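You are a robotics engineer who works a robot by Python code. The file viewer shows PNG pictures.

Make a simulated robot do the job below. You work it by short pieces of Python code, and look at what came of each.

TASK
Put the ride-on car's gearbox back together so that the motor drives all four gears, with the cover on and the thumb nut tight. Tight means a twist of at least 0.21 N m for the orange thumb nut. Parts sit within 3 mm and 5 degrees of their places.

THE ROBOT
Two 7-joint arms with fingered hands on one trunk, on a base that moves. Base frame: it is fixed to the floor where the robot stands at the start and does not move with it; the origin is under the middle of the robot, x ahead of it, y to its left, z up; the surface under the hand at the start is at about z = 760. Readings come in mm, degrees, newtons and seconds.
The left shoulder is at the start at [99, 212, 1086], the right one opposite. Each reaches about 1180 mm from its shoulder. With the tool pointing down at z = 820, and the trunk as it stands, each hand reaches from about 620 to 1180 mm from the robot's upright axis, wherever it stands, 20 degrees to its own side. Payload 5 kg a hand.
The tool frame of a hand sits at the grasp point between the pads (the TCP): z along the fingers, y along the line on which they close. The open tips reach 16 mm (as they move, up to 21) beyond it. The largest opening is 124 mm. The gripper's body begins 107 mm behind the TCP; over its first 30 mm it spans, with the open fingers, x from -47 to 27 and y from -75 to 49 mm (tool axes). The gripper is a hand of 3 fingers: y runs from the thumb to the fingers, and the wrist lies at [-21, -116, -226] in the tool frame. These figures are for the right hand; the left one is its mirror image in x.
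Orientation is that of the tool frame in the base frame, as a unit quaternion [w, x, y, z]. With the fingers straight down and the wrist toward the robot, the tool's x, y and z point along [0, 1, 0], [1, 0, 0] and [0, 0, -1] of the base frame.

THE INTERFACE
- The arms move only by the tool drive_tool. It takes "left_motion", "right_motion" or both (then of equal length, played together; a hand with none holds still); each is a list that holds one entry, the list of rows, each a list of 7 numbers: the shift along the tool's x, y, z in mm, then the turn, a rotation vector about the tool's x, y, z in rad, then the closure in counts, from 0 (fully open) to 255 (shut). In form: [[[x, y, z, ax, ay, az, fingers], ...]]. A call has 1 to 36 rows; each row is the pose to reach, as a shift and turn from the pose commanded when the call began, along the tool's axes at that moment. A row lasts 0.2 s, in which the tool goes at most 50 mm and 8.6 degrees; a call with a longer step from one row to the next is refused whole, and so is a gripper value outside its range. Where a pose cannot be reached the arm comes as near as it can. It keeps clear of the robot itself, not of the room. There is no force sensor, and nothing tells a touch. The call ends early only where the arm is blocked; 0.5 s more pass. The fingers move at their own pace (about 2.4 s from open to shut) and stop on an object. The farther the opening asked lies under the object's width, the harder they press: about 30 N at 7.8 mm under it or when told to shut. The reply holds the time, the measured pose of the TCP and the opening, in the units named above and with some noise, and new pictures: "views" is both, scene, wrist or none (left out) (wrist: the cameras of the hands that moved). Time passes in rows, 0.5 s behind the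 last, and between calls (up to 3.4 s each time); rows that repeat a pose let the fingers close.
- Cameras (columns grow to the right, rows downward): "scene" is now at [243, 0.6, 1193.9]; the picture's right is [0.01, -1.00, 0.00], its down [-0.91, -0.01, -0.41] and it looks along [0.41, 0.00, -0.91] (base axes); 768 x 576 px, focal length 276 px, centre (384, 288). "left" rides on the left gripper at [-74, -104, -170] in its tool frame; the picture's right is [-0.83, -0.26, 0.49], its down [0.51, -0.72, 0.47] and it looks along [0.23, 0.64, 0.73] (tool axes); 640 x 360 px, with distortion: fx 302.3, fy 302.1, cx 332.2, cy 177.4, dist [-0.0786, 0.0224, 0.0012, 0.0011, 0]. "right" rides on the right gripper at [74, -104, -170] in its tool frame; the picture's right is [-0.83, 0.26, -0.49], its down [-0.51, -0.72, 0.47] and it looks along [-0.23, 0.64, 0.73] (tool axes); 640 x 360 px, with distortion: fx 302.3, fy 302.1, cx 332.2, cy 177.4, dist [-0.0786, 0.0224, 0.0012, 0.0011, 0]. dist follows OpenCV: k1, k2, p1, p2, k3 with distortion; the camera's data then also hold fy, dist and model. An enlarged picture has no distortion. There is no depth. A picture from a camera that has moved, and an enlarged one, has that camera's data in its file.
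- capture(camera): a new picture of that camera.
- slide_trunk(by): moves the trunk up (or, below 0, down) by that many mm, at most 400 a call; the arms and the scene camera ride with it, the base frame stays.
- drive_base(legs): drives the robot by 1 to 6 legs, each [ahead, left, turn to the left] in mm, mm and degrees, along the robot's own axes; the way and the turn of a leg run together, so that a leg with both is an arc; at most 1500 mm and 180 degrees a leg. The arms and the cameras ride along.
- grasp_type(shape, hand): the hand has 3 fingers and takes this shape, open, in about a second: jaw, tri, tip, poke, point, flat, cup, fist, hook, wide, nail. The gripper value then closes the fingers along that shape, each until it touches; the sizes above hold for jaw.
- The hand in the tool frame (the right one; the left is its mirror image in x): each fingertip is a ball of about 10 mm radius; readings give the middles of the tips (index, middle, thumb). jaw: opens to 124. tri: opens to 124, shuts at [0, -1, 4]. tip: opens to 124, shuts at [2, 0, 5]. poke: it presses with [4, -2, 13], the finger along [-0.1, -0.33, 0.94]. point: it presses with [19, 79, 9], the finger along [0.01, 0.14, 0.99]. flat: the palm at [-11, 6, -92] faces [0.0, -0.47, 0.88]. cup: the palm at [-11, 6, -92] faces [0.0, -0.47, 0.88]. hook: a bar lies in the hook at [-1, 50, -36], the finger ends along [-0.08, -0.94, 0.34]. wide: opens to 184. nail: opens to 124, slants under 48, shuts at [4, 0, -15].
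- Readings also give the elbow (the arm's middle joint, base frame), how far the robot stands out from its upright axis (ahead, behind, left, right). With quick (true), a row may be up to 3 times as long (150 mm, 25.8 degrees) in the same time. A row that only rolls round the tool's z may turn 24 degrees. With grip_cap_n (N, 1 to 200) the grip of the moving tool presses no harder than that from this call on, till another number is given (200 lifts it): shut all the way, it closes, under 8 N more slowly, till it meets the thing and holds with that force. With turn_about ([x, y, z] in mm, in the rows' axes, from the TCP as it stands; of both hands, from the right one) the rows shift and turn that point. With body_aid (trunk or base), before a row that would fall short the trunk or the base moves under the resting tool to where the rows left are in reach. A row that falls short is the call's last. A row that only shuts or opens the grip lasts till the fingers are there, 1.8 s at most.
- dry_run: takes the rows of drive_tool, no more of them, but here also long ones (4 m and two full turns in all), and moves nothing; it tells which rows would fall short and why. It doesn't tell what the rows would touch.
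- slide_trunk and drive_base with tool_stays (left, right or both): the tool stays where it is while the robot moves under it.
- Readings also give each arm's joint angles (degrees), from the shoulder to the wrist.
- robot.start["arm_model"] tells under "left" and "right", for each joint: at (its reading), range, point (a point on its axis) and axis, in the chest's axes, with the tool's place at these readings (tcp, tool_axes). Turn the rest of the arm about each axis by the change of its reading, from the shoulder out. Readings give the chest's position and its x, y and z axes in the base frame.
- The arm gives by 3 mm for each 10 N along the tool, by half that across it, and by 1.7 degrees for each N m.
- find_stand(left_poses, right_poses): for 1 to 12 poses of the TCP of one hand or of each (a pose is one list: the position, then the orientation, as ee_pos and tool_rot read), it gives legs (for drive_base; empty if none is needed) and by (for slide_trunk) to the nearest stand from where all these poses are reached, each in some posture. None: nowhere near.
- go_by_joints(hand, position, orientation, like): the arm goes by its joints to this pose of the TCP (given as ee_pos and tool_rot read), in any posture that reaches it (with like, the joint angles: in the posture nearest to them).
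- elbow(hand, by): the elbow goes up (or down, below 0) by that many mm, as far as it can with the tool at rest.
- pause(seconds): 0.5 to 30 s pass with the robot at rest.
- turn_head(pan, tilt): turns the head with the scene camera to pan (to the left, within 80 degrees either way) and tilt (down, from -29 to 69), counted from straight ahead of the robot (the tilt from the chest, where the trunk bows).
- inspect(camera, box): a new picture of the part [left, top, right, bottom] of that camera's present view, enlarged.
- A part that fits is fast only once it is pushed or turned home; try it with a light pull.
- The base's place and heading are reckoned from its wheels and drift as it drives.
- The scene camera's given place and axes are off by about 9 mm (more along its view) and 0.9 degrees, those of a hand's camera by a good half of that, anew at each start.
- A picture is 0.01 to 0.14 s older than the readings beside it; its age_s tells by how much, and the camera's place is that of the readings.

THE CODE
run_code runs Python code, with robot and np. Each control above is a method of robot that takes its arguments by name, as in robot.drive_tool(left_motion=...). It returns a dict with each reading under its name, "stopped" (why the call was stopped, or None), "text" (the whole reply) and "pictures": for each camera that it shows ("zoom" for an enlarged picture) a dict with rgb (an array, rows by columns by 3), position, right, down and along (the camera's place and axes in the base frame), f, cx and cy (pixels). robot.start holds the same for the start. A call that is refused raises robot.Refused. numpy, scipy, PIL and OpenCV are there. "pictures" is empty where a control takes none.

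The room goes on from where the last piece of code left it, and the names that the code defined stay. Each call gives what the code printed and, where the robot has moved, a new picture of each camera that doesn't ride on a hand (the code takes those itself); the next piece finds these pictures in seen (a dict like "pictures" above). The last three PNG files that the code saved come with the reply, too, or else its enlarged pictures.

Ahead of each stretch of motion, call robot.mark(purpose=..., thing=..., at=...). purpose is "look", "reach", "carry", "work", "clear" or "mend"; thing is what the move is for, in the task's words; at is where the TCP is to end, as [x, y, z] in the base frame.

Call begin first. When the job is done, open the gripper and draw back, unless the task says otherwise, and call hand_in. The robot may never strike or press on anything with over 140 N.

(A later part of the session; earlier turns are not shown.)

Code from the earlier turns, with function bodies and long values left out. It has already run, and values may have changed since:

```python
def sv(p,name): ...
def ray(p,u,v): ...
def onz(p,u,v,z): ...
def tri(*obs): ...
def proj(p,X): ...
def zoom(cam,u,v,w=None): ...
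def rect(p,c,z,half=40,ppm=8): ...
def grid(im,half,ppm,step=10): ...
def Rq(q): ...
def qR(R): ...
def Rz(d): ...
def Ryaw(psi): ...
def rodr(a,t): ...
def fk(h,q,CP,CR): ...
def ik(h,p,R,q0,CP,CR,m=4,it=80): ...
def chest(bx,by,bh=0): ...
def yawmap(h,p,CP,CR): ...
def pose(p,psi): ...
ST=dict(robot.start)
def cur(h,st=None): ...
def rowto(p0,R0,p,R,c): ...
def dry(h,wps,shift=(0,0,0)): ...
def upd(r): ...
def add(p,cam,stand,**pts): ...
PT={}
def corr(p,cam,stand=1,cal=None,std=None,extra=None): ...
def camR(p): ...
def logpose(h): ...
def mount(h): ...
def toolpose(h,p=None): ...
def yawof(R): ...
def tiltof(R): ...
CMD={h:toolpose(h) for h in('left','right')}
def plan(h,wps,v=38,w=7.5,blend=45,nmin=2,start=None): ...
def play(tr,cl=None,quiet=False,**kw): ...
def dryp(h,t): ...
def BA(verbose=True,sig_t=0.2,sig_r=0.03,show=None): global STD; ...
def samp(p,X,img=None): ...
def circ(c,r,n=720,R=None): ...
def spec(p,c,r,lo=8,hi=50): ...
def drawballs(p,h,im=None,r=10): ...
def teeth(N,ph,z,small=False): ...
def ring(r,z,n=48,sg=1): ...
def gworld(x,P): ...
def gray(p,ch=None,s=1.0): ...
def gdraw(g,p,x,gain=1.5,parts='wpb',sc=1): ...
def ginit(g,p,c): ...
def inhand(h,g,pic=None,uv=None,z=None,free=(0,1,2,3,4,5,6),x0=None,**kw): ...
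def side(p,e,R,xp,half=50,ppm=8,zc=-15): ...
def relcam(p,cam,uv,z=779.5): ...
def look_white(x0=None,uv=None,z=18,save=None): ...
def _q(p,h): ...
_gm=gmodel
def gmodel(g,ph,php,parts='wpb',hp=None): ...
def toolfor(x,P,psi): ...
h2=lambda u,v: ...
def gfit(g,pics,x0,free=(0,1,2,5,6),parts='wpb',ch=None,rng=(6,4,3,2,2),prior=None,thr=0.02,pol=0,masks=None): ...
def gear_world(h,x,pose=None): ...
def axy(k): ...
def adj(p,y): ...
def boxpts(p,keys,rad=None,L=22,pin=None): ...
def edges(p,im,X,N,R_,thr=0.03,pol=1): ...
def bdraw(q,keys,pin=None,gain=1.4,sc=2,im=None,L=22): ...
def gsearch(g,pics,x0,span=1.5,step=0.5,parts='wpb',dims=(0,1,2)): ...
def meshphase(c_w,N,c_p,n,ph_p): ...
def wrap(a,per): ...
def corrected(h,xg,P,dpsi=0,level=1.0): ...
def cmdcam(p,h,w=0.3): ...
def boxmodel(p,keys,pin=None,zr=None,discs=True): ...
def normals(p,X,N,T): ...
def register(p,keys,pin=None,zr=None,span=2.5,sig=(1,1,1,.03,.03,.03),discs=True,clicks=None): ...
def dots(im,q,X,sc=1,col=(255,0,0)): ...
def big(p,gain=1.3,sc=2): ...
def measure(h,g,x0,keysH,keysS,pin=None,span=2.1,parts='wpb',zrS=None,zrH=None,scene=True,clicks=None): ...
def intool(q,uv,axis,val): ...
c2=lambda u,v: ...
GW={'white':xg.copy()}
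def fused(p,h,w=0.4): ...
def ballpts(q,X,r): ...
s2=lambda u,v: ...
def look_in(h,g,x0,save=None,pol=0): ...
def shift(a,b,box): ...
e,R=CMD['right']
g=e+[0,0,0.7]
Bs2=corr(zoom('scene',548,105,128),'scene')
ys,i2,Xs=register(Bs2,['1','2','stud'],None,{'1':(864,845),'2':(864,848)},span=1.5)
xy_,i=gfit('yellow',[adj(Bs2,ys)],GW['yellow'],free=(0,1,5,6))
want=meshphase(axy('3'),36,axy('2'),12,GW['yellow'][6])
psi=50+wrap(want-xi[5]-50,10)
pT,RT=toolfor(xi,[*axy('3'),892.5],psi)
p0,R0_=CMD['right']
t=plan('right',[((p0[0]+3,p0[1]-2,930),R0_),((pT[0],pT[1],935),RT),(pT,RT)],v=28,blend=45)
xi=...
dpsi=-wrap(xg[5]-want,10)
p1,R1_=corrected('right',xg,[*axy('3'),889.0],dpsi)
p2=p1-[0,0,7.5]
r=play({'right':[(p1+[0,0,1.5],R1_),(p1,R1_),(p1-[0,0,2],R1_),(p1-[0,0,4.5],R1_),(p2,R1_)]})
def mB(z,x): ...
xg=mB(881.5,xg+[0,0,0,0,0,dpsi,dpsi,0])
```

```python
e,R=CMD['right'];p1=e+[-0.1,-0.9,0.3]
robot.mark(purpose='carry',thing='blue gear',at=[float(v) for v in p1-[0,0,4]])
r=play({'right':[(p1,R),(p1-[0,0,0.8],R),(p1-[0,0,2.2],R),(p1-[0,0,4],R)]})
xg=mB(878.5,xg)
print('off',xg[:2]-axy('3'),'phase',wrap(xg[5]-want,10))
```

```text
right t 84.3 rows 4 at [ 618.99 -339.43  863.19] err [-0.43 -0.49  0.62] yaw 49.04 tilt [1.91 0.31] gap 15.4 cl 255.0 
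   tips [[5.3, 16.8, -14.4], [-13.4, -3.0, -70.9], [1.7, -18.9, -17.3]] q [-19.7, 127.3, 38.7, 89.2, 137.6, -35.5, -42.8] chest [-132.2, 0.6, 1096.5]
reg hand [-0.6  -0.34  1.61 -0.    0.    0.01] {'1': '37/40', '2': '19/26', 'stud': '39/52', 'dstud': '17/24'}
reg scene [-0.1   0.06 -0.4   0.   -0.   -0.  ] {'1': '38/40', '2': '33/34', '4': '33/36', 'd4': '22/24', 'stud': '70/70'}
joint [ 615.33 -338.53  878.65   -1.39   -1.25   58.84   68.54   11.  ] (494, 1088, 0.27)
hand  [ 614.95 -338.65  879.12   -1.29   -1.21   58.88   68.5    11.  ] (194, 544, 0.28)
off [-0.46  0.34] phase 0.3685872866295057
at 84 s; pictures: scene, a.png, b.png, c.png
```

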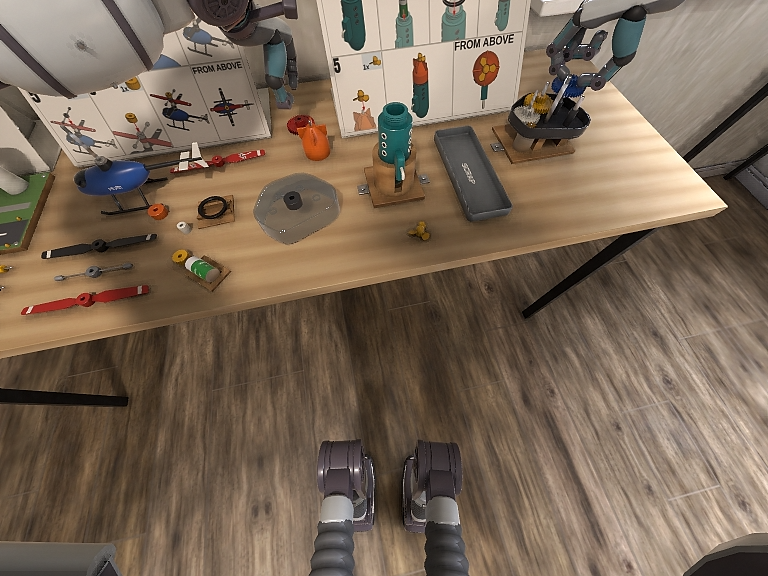

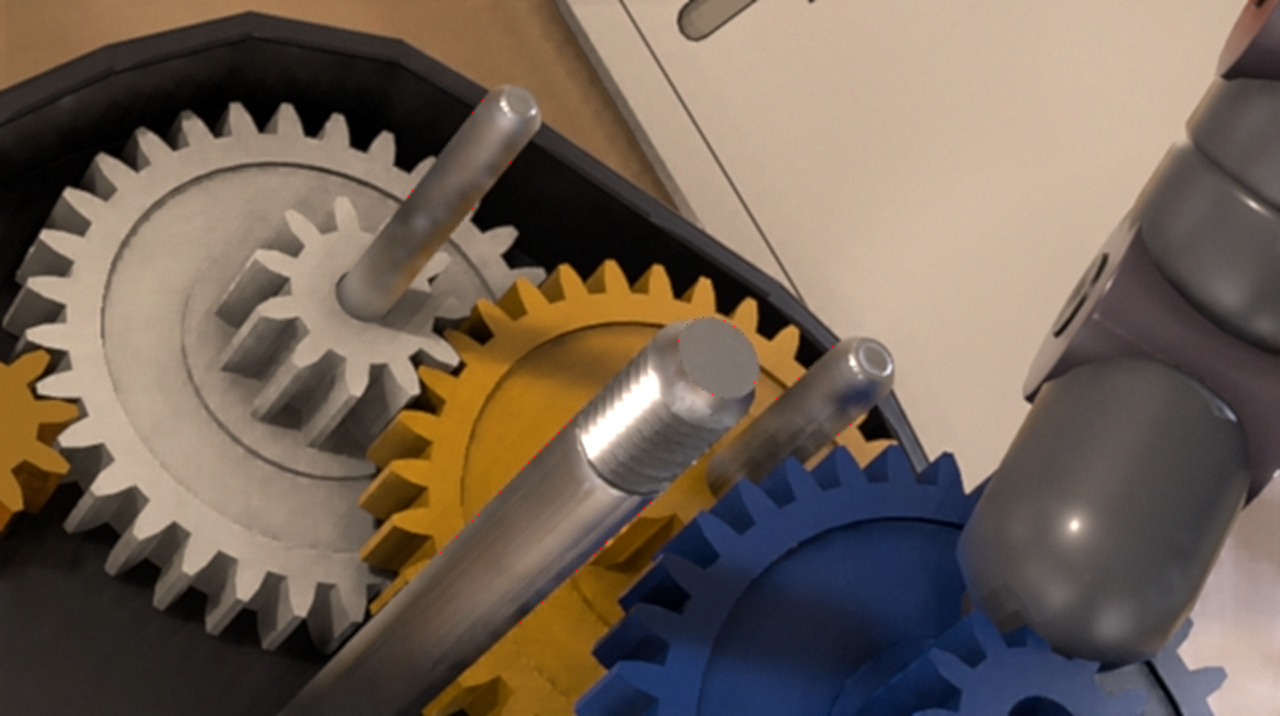

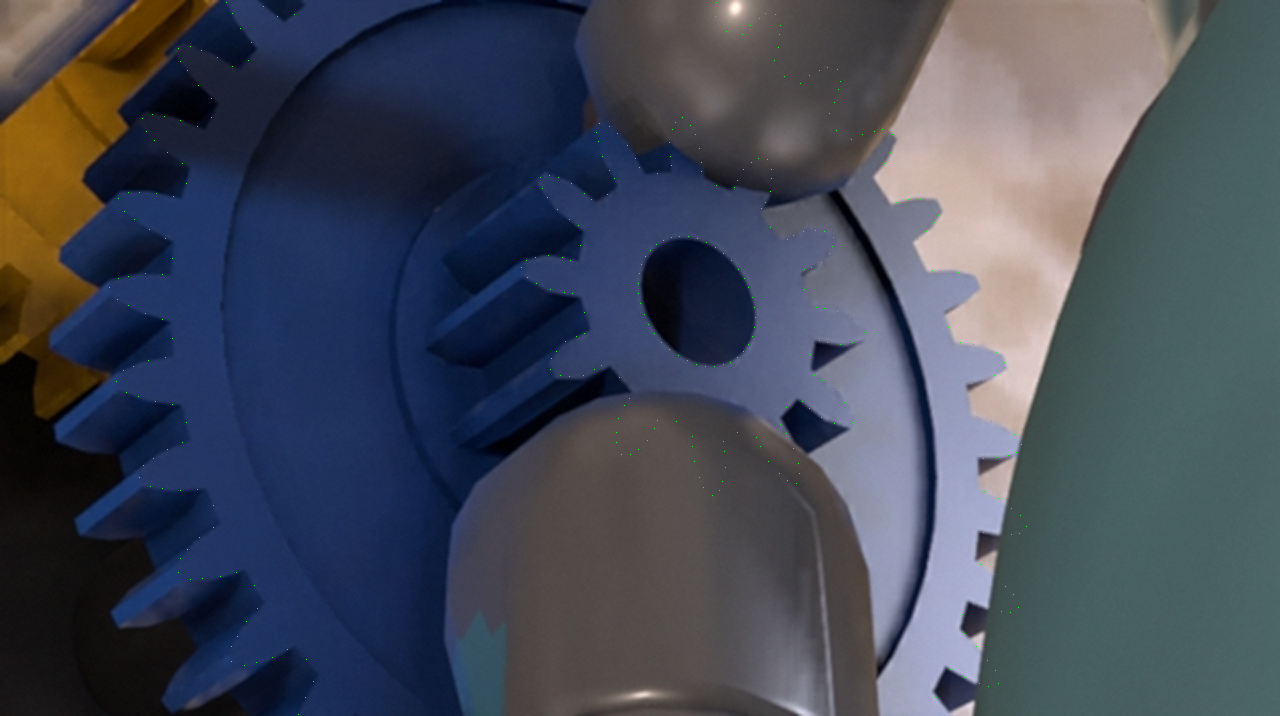

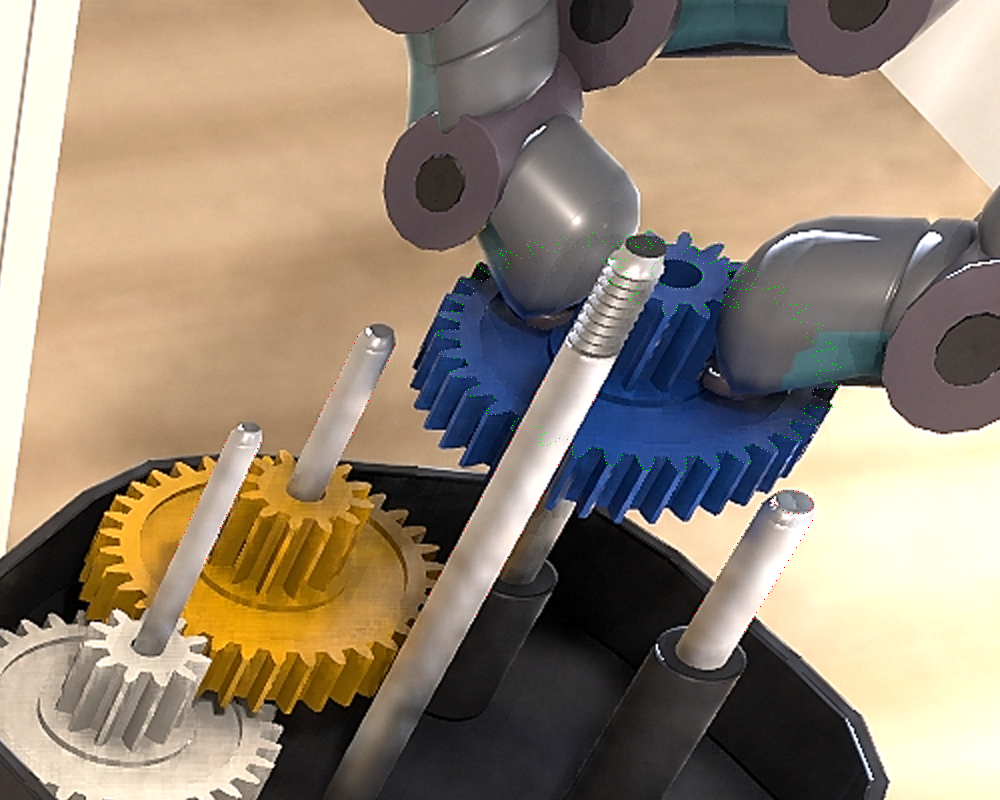

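```python
dpsi=-wrap(xg[5]-want,10)*0.8
p1,R1_=corrected('right',xg,[*axy('3'),855.5],dpsi,level=0.7)
e0,R0_=CMD['right'];pa=p1.copy();pa[2]=e0[2]-3
t=[(pa,R1_)]+plan('right',[(p1,R1_)],v=4.5,start=(pa,R1_))
robot.mark(purpose='carry',thing='blue gear',at=[float(v) for v in p1])
r=play({'right':t})
xg=mB(855.5,xg*[1,1,1,0,0,1,1,1]+[0,0,0,0,0,dpsi,dpsi,0])
print('off',xg[:2]-axy('3'),'phase',wrap(xg[5]-want,10))
if xg[2]<858:
    robot.mark(purpose='clear',thing='blue gear',at=[float(v) for v in p1])
    r=play({'right':[(p1,R1_)]*2},{'right':190})
    xg=mB(852.4,xg)
    print('off',xg[:2]-axy('3'),'phase',wrap(xg[5]-want,10))
```

```text
right t 86.3 rows 8 at [ 619.47 -339.1   838.18] err [-0.16 -0.07 -1.18] yaw 48.50 tilt [1.26 1.51] gap 15.4 cl 255.0 
   tips [[5.3, 16.8, -14.4], [-13.4, -3.0, -70.9], [1.7, -18.9, -17.3]] q [-22.8, 126.9, 40.0, 88.4, 138.5, -34.6, -43.9] chest [-132.5, 0.7, 1096.5]
reg hand [-1.14 -0.4   0.41 -0.    0.    0.01] {'1': '38/40', '2': '24/26', 'stud': '38/52', 'dstud': '22/24'}
reg scene [-0.04 -0.16 -0.31  0.   -0.   -0.  ] {'1': '39/40', '2': '34/34', '4': '35/36', 'd4': '20/24', 'stud': '70/70'}
joint [ 615.76 -338.73  854.26    0.05   -0.06   58.42   67.95   11.  ] (456, 1088, 0.26)
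hand  [ 615.32 -338.9   854.89    0.22    0.07   58.5    68.12   11.  ] (195, 544, 0.26)
off [-0.03  0.14] phase -0.055323121121020336
right t 88.0 rows 2 at [ 619.45 -338.88  838.58] err [-0.18  0.15 -0.78] yaw 48.48 tilt [1.3  1.51] gap 31.6 cl 190.0 
   tips [[3.4, 25.2, -13.6], [-13.0, -3.6, -56.5], [2.6, -26.6, -15.5]] q [-22.8, 126.9, 40.0, 88.5, 138.5, -34.5, -43.8] chest [-132.5, 0.8, 1096.5]
reg hand [-1.12 -0.16  0.32  0.    0.    0.01] {'1': '33/40', '2': '21/26', 'stud': '35/52', 'dstud': '22/24'}
reg scene [ 0.03 -0.06 -0.49  0.    0.   -0.  ] {'1': '40/40', '2': '34/34', '4': '36/36', 'd4': '19/24', 'stud': '68/70'}
joint [ 615.84 -338.77  852.01    0.06   -0.09   57.42   67.17   11.  ] (524, 1088, 0.27)
hand  [ 615.53 -338.87  852.42    0.14   -0.05   57.44   67.25   11.  ] (242, 544, 0.27)
off [0.05 0.1 ] phase -1.0551121362754046
at 88 s; pictures: scene, a.png, b.png, c.png
```

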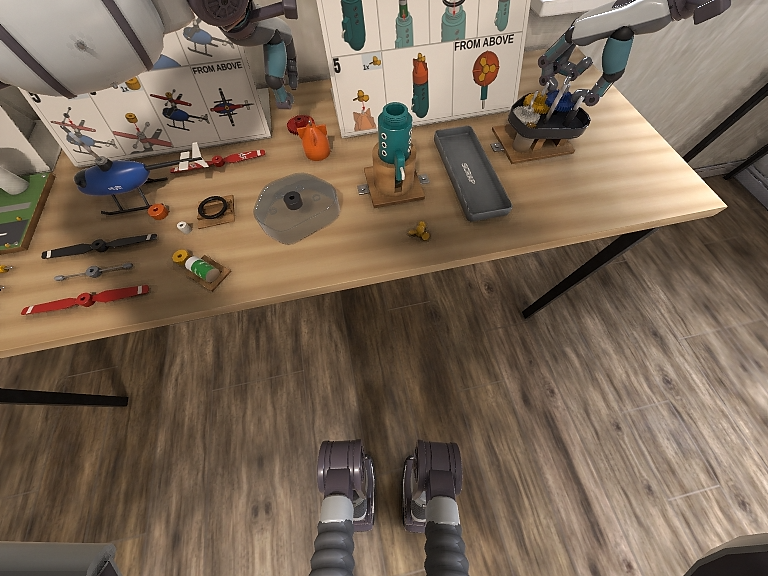

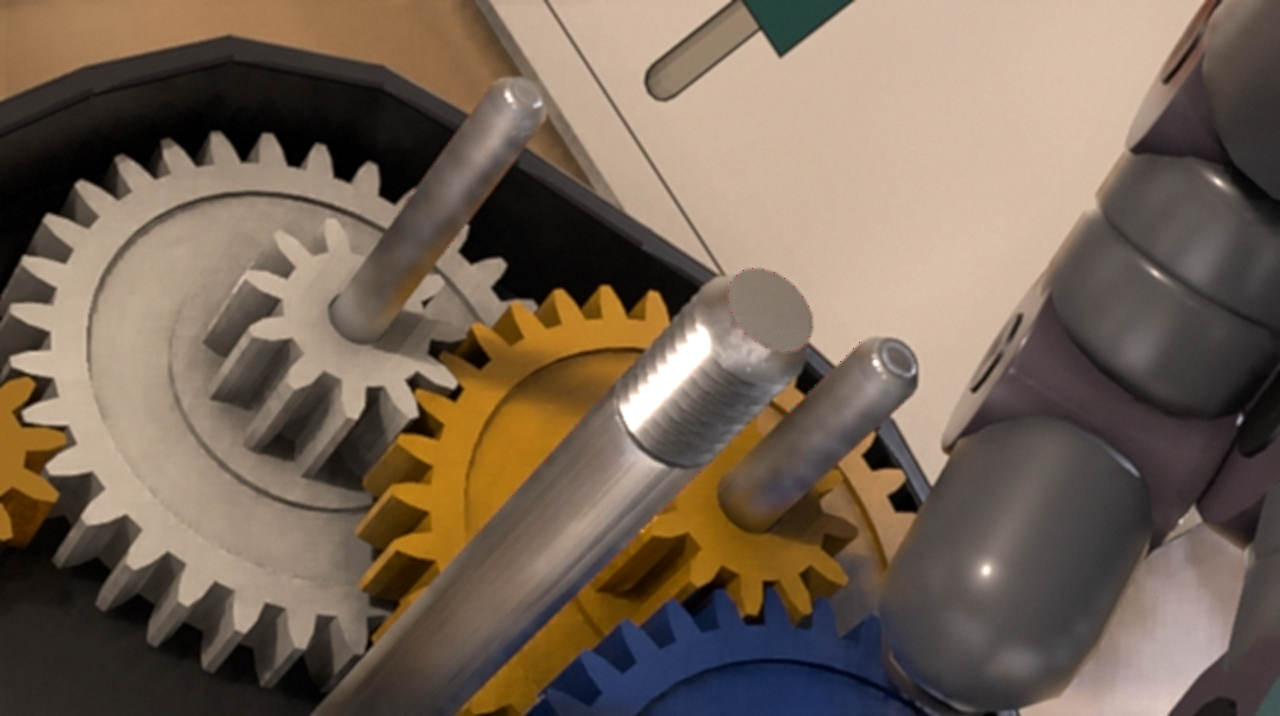

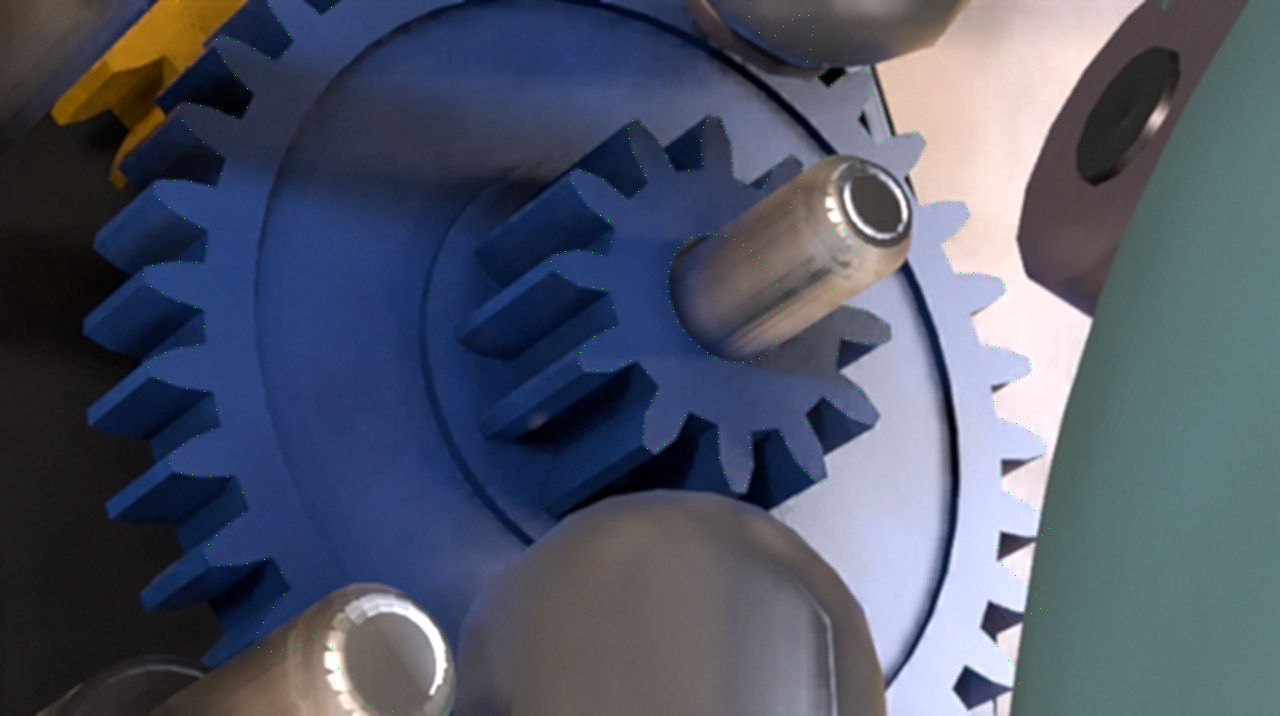

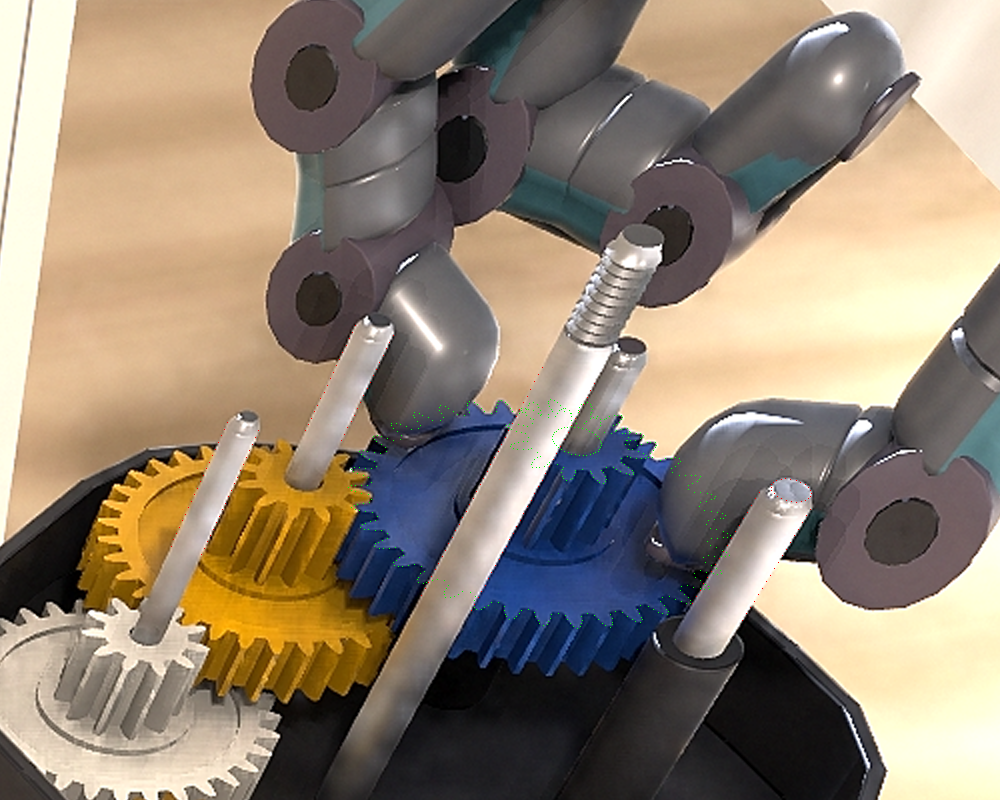

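```python
GW['blue']=xg.copy()
_gm0=_gm
def _gm(g,ph,php,parts='wpb',hp=None):
    P,N=_gm0(g,ph,php,parts,hp)
    if g=='red' and 'p' in parts:
        a,b=ring(RHUB,0,60);P=np.vstack([P,a]);N=np.vstack([N,b])
    return P,N
RHUB=11.9
W=zoom('left',372,265,128);q=_q(W,'left')
c=onz(q,*proj(cmdcam(W,'left'),PT['red'])[0],-45)
x0=gsearch('red',[q],ginit('red',q,c),2,0.5,dims=(0,1));x0=ginit('red',q,x0[:3])
for RHUB in (11.5,11.9,12.3):
    x,i=gfit('red',[q],x0,free=(0,1,2,3,4,5,7));print(RHUB,x,i)
RHUB=11.9;x,i=gfit('red',[q],x0,free=(0,1,2,3,4,5,7))
sv({'rgb':gdraw('red',q,x,1.5,sc=2)},'a.png');print(CMD['left'][0],ST['left_fingertips'],ST['left_ee_pos'])
```

```text
11.5 [ -1.    -2.34 -44.09  -0.01  -0.11   1.62   0.    10.83] (264, 480, 0.25)
11.9 [ -1.08  -2.4  -44.14   0.05  -0.15   1.63   0.    10.62] (288, 480, 0.25)
12.3 [ -0.97  -2.3  -44.3   -0.08  -0.16   1.62   0.    10.73] (252, 480, 0.25)
[650.34 217.   826.  ] [[-4.0, 26.8, -14.8], [11.4, -3.8, -57.3], [-2.9, -27.0, -17.1]] [650.1, 217.4, 821.8]
at 88 s; pictures: a.png
```

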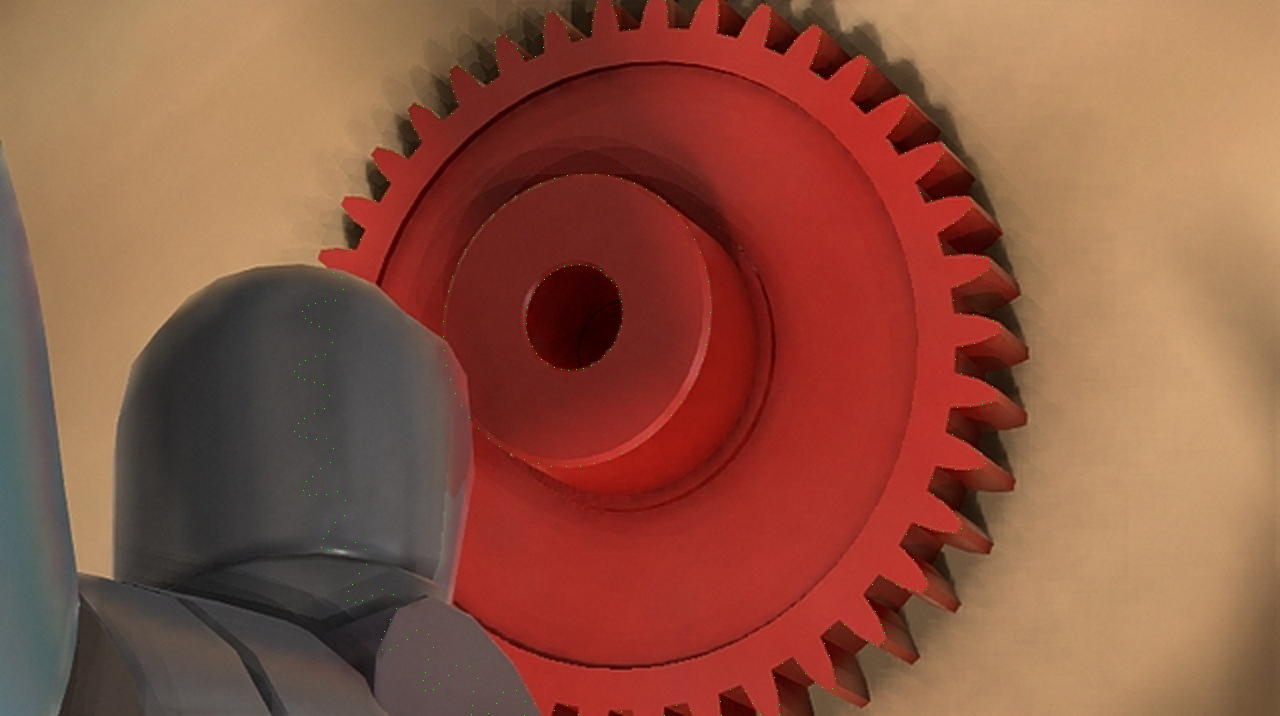

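```python
e,R=CMD['left'];g=e+R@np.array([-0.5,-0.4,60.3])
p0,R0_=CMD['right'];park=np.array([470,-545,885.])
tr=plan('right',[(p0+[0,0,75],R0_),((560,-440,915),47),(park,45)],v=30,blend=35)
tl=plan('left',[(g+[0,0,22],R),(g,R)],v=9)
tl=[CMD['left']]*max(0,len(tr)-len(tl))+tl
print(len(tl),len(tr));print(np.array([a for a,_ in tr]))
if dryp('right',tr) and dryp('left',tl):
    robot.mark(purpose='reach',thing='red gear',at=[float(v) for v in g])
    r=play({'left':tl,'right':tr})
    HP=10.8
    xi=look_in('left','red',[-0.7,-1.9,15.8],'a.png')
    sv(robot.capture(camera='right')['pictures']['right'],'b.png');sv(zoom('scene',548,110,100),'c.png')
```

```text
14 14
[[ 619.63 -339.03  848.63]
 [ 619.63 -339.03  867.18]
 [ 618.75 -340.53  893.26]
 [ 612.78 -350.64  909.4 ]
 [ 601.19 -370.25  914.56]
 [ 587.05 -394.2   914.71]
 [ 572.82 -418.07  914.72]
 [ 557.49 -440.91  912.84]
 [ 540.74 -462.43  908.55]
 [ 523.07 -483.08  902.69]
 [ 505.38 -503.72  896.79]
 [ 487.69 -524.36  890.9 ]
 [ 475.9  -538.12  886.97]
 [ 470.   -545.    885.  ]]
dry 14 every row is in reach
dry 14 every row is in reach
left t 91.3 rows 14 at [649.76 217.23 765.12] err [-0.18  0.74 -0.58] yaw -0.07 tilt [ 0.04 -0.03] gap 33.7 cl 186.0 
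   tips [[-4.0, 26.8, -14.8], [11.4, -3.8, -57.3], [-2.9, -27.0, -17.1]] q [116.3, 48.8, -88.3, 98.1, 52.0, -62.9, 58.2] chest [-132.3, 1.6, 1099.1]
right t 91.3 rows 14 at [ 469.1  -544.46  885.93] err [-0.9   0.54  0.93] yaw 45.32 tilt [0.13 0.09] gap 31.5 cl 190.0 
   tips [[3.4, 25.2, -13.6], [-13.0, -3.6, -56.5], [2.0, -26.5, -15.4]] q [2.9, 99.1, 28.7, 95.1, 122.4, -55.6, -44.7] chest [-132.3, 1.6, 1099.1]
red in hand [ 0.44 -2.98 14.06 -0.04 -0.36  1.65  0.   10.8 ] (213, 480, 0.25)
at 91 s; pictures: scene, a.png, b.png, c.png
```

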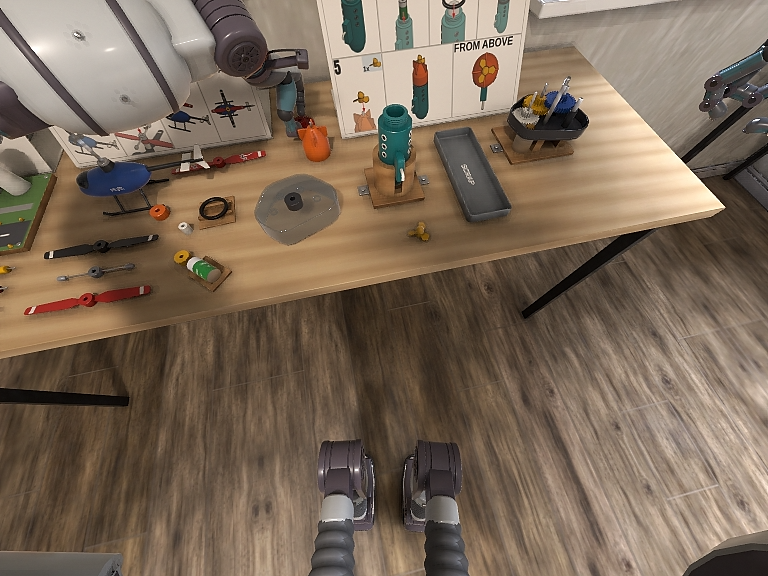

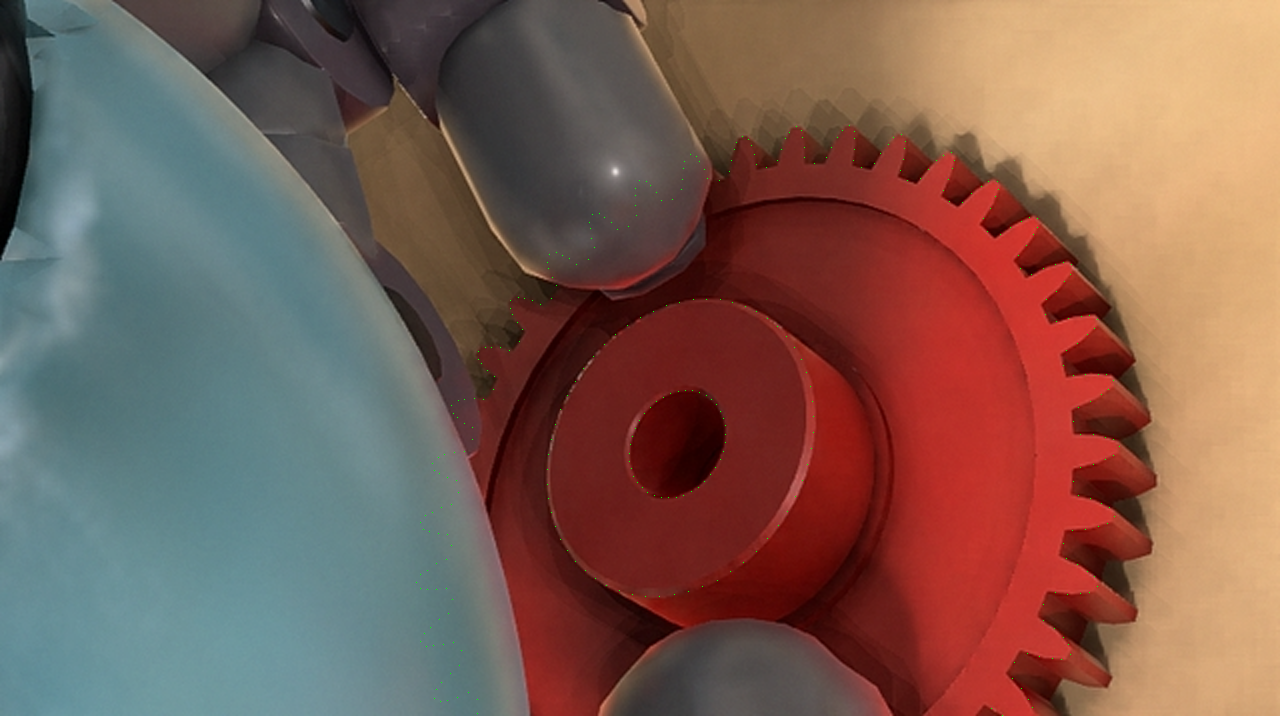

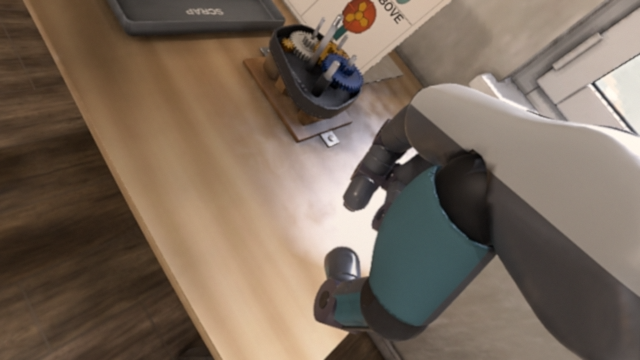

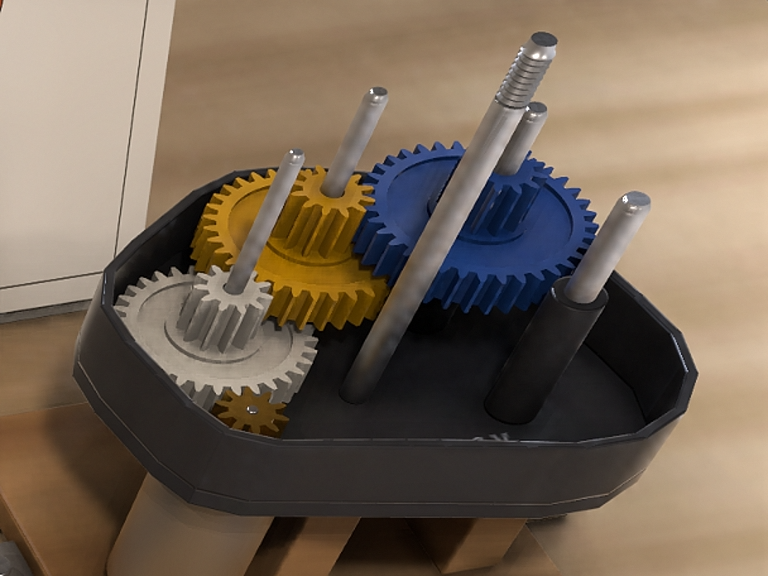

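```python
e,R=CMD['left'];g=e+R@np.array([-0.9,1.0,2.4])
robot.mark(purpose='reach',thing='red gear',at=[float(v) for v in g])
r=play({'left':[(g,R)]*3},{'left':[186,255,255]},grip_cap_n=20)
r=upd(robot.pause(seconds=0.5));print(r['left_finger_gap'],r['left_fingertips'])
xi=look_in('left','red',[-1.5,-2,15.8],'a.png')
p0,R0_=CMD['left']
if 14<r['left_finger_gap']<25:
    robot.mark(purpose='carry',thing='red gear',at=[float(v) for v in p0+[0,0,15]])
    r=play({'left':[(p0+[0,0,d],R0_) for d in (1,2,4,8,15)]})
    xi=look_in('left','red',xi,'b.png')
```

```text
left t 92.9 rows 3 at [650.44 215.45 762.63] err [-0.51 -0.14 -0.67] yaw -0.06 tilt [0.03 0.06] gap 20.1 cl 255.0 
   tips [[-5.3, 17.2, -14.4], [12.1, -4.5, -62.3], [-3.2, -21.3, -16.7]] q [116.1, 48.6, -88.3, 97.8, 51.8, -62.7, 58.2] chest [-132.4, 1.4, 1099.1]
17.6 [[-5.3, 17.2, -14.4], [11.9, -4.8, -67.0], [-3.2, -21.3, -16.7]]
red in hand [-1.34 -2.36 16.03 -0.    0.64  4.14  0.   10.8 ] (200, 480, 0.24)
left t 94.9 rows 5 at [650.05 216.17 776.23] err [-0.89  0.57 -2.07] yaw 0.06 tilt [-0.21 -0.02] gap 17.4 cl 255.0 
   tips [[-5.3, 17.2, -14.4], [12.5, -2.9, -70.3], [-3.2, -21.3, -16.7]] q [118.2, 48.8, -89.3, 98.3, 53.4, -63.3, 58.1] chest [-130.9, 1.0, 1097.3]
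red in hand [-0.93 -2.29 16.03 -0.62  2.33  4.35  0.   10.8 ] (205, 480, 0.27)
at 95 s; pictures: scene, a.png, b.png
```

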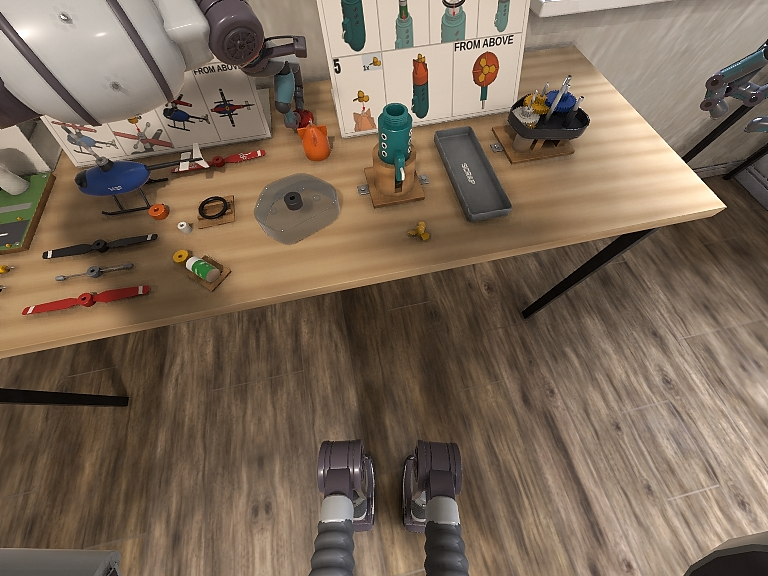

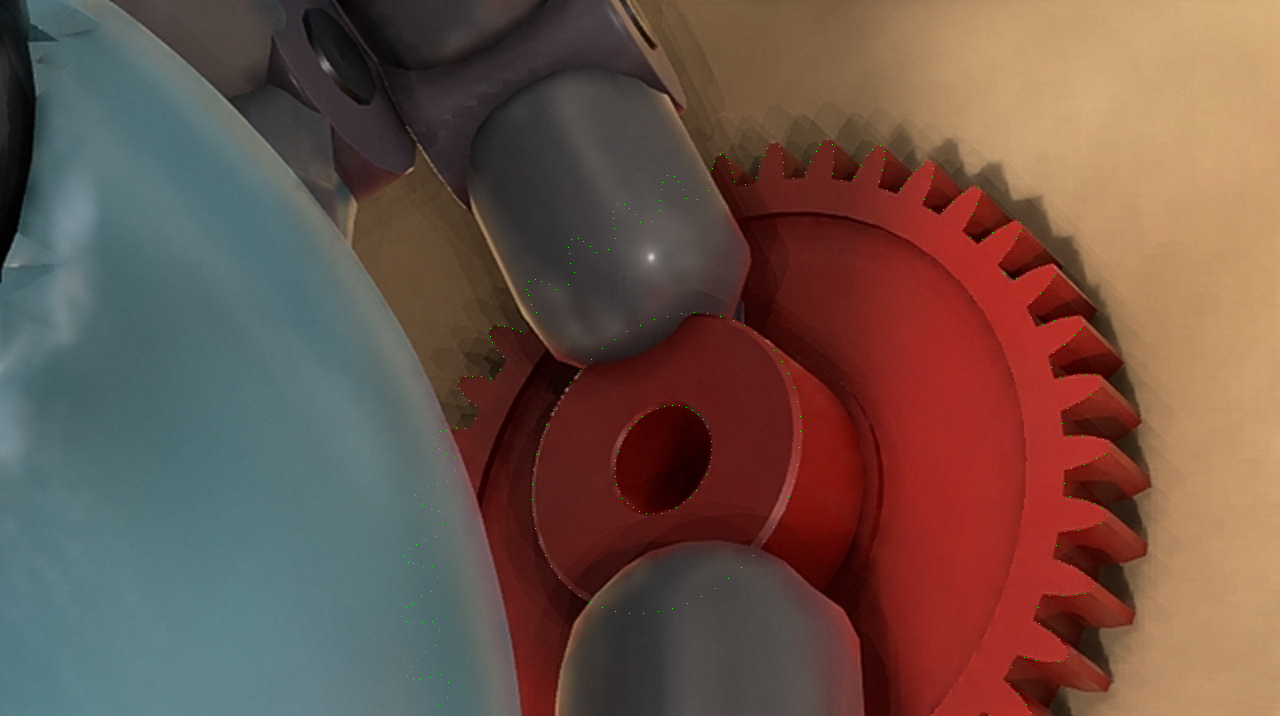

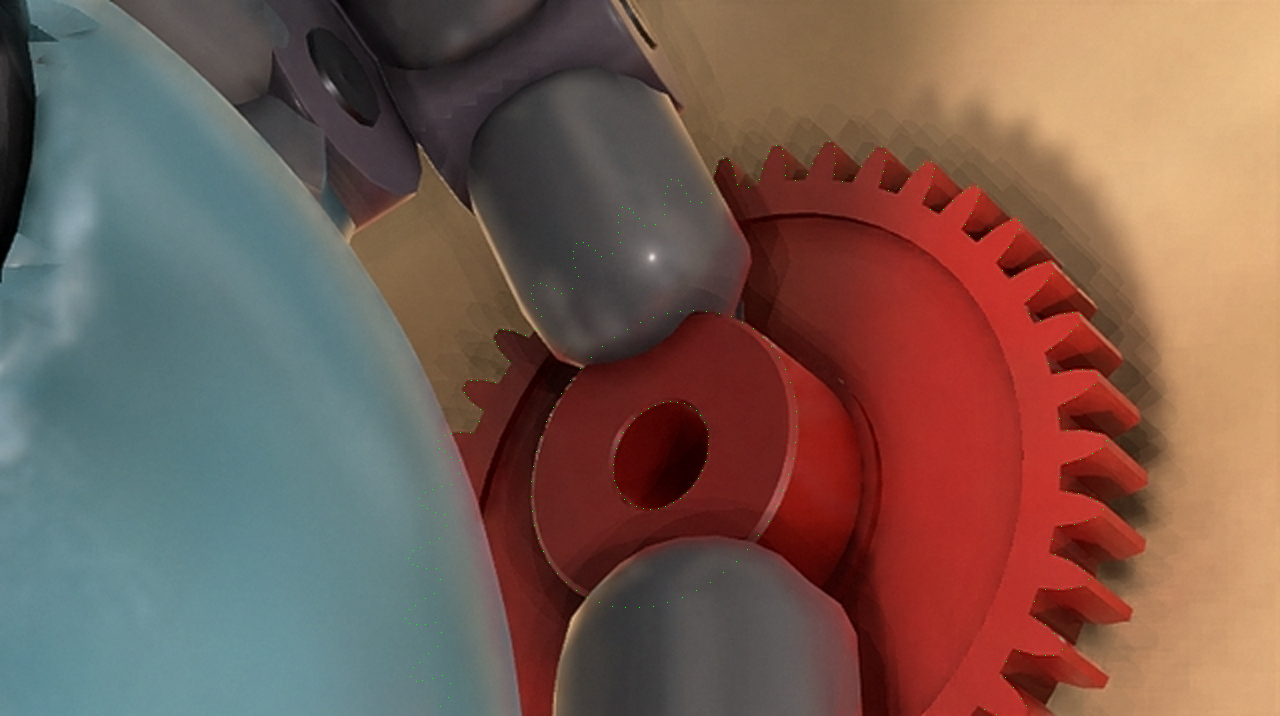

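```python
HP=11.0
Br=cmdcam(zoom('right',322,62,128),'right');yr,i2,Xs=register(Br,['1','2','3','4','stud'],None,{'1':(864,845),'2':(864,848),'3':(865,857)});print(yr,i2)
xb_,i=gfit('blue',[adj(Br,yr)],GW['blue'],free=(0,1,5,6));print('blue now',xb_,i);YR=yr
HP=10.8
want=meshphase(axy('4'),38,axy('3'),12,0.5*(GW['blue'][6]+xb_[6]));psi=-38+wrap(want-xi[5]+38,360/38);print(want,psi)
pT,RT=toolfor(xi,[*(axy('4')+[-0.1,-1.0]),892.5],psi);p0,R0_=CMD['left']
t=plan('left',[(p0+[0,0,125],R0_),((595,120,940),-10),((pT[0],pT[1],940),RT),(pT,RT)],v=34,blend=45)
print(np.array([a for a,_ in t])[-8:])
if dryp('left',t):
    robot.mark(purpose='carry',thing='red gear',at=[float(v) for v in pT])
    r=play({'left':t})
    xi=look_in('left','red',xi)
    sv(robot.capture(camera='left')['pictures']['left'],'a.png');sv(zoom('scene',560,85,128),'b.png');sv(zoom('right',335,55,160),'c.png')
```

```text
[-0.69 -0.34  0.22 -0.   -0.    0.01] {'1': '16/38', '2': '32/32', '3': '16/16', '4': '29/36', 'd4': '17/24', 'stud': '37/52', 'dstud': '0/24'}
blue now [ 615.69 -338.51  852.01    0.06   -0.09   57.29   67.36   11.  ] (337, 544, 0.46)
2.2083790544647215 -40.03288808083033
[[ 585.   -214.04  940.  ]
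 [ 583.99 -247.9   940.  ]
 [ 582.98 -281.76  940.  ]
 [ 581.96 -315.62  940.  ]
 [ 581.13 -343.55  934.07]
 [ 580.82 -353.73  910.38]
 [ 580.82 -353.77  887.83]
 [ 580.82 -353.77  876.54]]
dry 25 every row is in reach
left t 100.3 rows 25 at [ 580.9  -353.74  878.6 ] err [0.08 0.03 2.06] yaw -40.12 tilt [ 2.14 -1.09] gap 17.5 cl 255.0 
   tips [[-5.3, 17.2, -14.4], [12.5, -2.9, -70.3], [-3.2, -21.3, -16.7]] q [124.8, -1.8, -86.8, 75.0, 62.2, -62.2, 42.2] chest [-132.7, 2.3, 1099.0]
red in hand [-0.6  -2.06 15.46 -1.11  2.1   4.35  0.   10.8 ] (193, 480, 0.26)
at 100 s; pictures: scene, a.png, b.png, c.png
```

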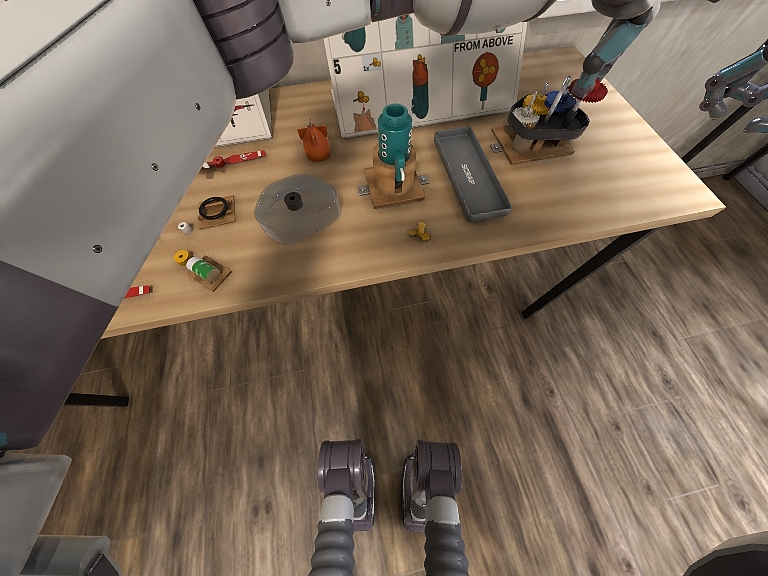

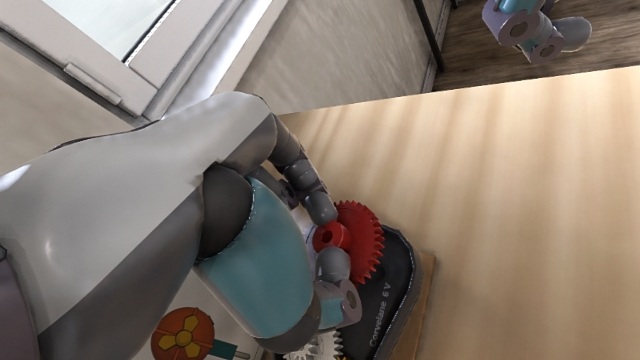

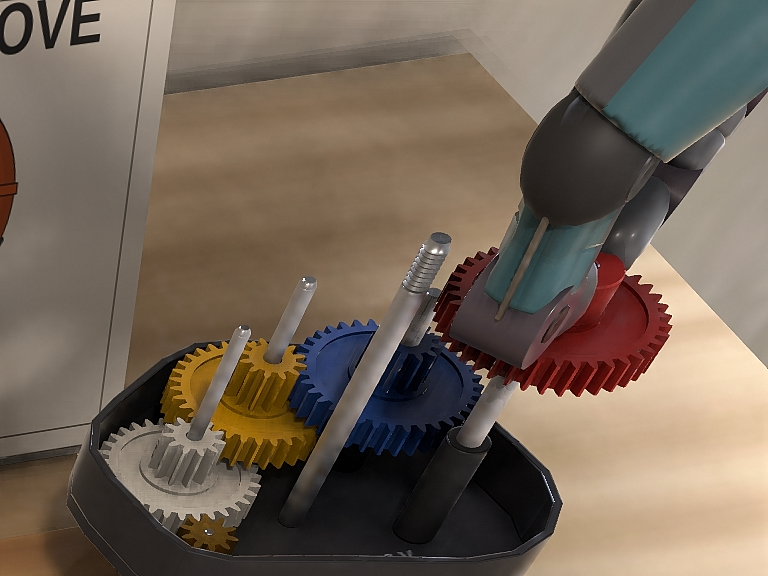

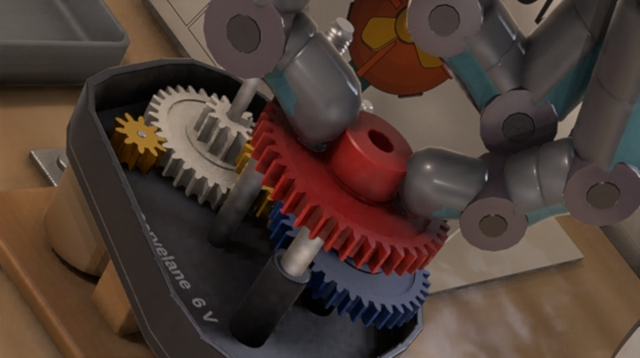

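```python
def views(zrR,keysR,zrS,keysS,cR=(335,55),wR=150):
    Br=cmdcam(zoom('right',*cR,wR),'right')
    yr,i2,Xr=register(Br,keysR,XP,zrR,span=2);print('reg right',yr,i2)
    cs=corr(robot.capture(camera='scene')['pictures']['scene'],'scene');u=proj(cs,[590,-325,872])[0];Bs=corr(zoom('scene',*u,128),'scene')
    ys,i2,Xs=register(Bs,keysS,None,zrS,span=1.5);print('reg scene',ys,i2)
    return adj(Br,yr),adj(Bs,ys),Xr,Xs
Bq=adj(Br,YR);XP,i=gfit('pin',[Bq],np.r_[PT['pin']-[0,0,.5],0,0,0,31.0],free=(6,),pol=1);print(XP,i)
def mR(x0,zr4=(855,847)):
    qr,qs,Xr,Xs=views({'4':zr4,'stud':(850,822),'1':(850,838)} if zr4 else {'stud':(840,822),'1':(850,838)},['1','4','stud'] if zr4 else ['1','stud'],{'1':(865,845),'2':(865,848),'4':zr4 or (0,0)},['1','2','4','stud'] if zr4 else ['1','2','stud'])
    x1=gsearch('red',[qr,qs],x0,2.7,0.3);xg,i=gfit('red',[qr,qs],x1,free=(0,1,2,3,4,5),rng=(3,2,2,1.5));print('joint',xg,i)
    sv({'rgb':dots(gdraw('red',qr,xg,1.5,sc=2),qr,Xr,2)},'a.png');sv({'rgb':dots(gdraw('red',qs,xg,1.5,sc=2),qs,Xs,2)[200:1100,250:1400]},'b.png')
    print('off',xg[:2]-axy('4'),'phase',wrap(xg[5]-want,360/38));return xg
x0=gear_world('left',xi);print(x0)
xg=mR(x0)
```

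```text
[ 564.04 -276.92  821.58    0.      0.      0.     30.92   10.8 ] (56, 120, 0.5)
[ 578.45 -354.68  891.94   -0.52    0.14  -35.69  -40.04   10.8 ]
reg right [-0.92  0.32 -0.31 -0.    0.    0.  ] {'1': '10/24', '4': '14/16', 'stud': '36/56', 'pin': '90/120'}
reg scene [ 0.02  0.04 -0.14  0.   -0.   -0.  ] {'1': '37/40', '2': '32/34', '4': '16/16', 'stud': '47/52', 'dstud': '19/24'}
joint [ 577.48 -355.29  894.62   -0.35    0.7   -35.49  -40.04   10.8 ] (336, 960, 0.34)
off [-0.64 -1.65] phase 0.19175258471023682
at 100 s; pictures: a.png, b.png
```

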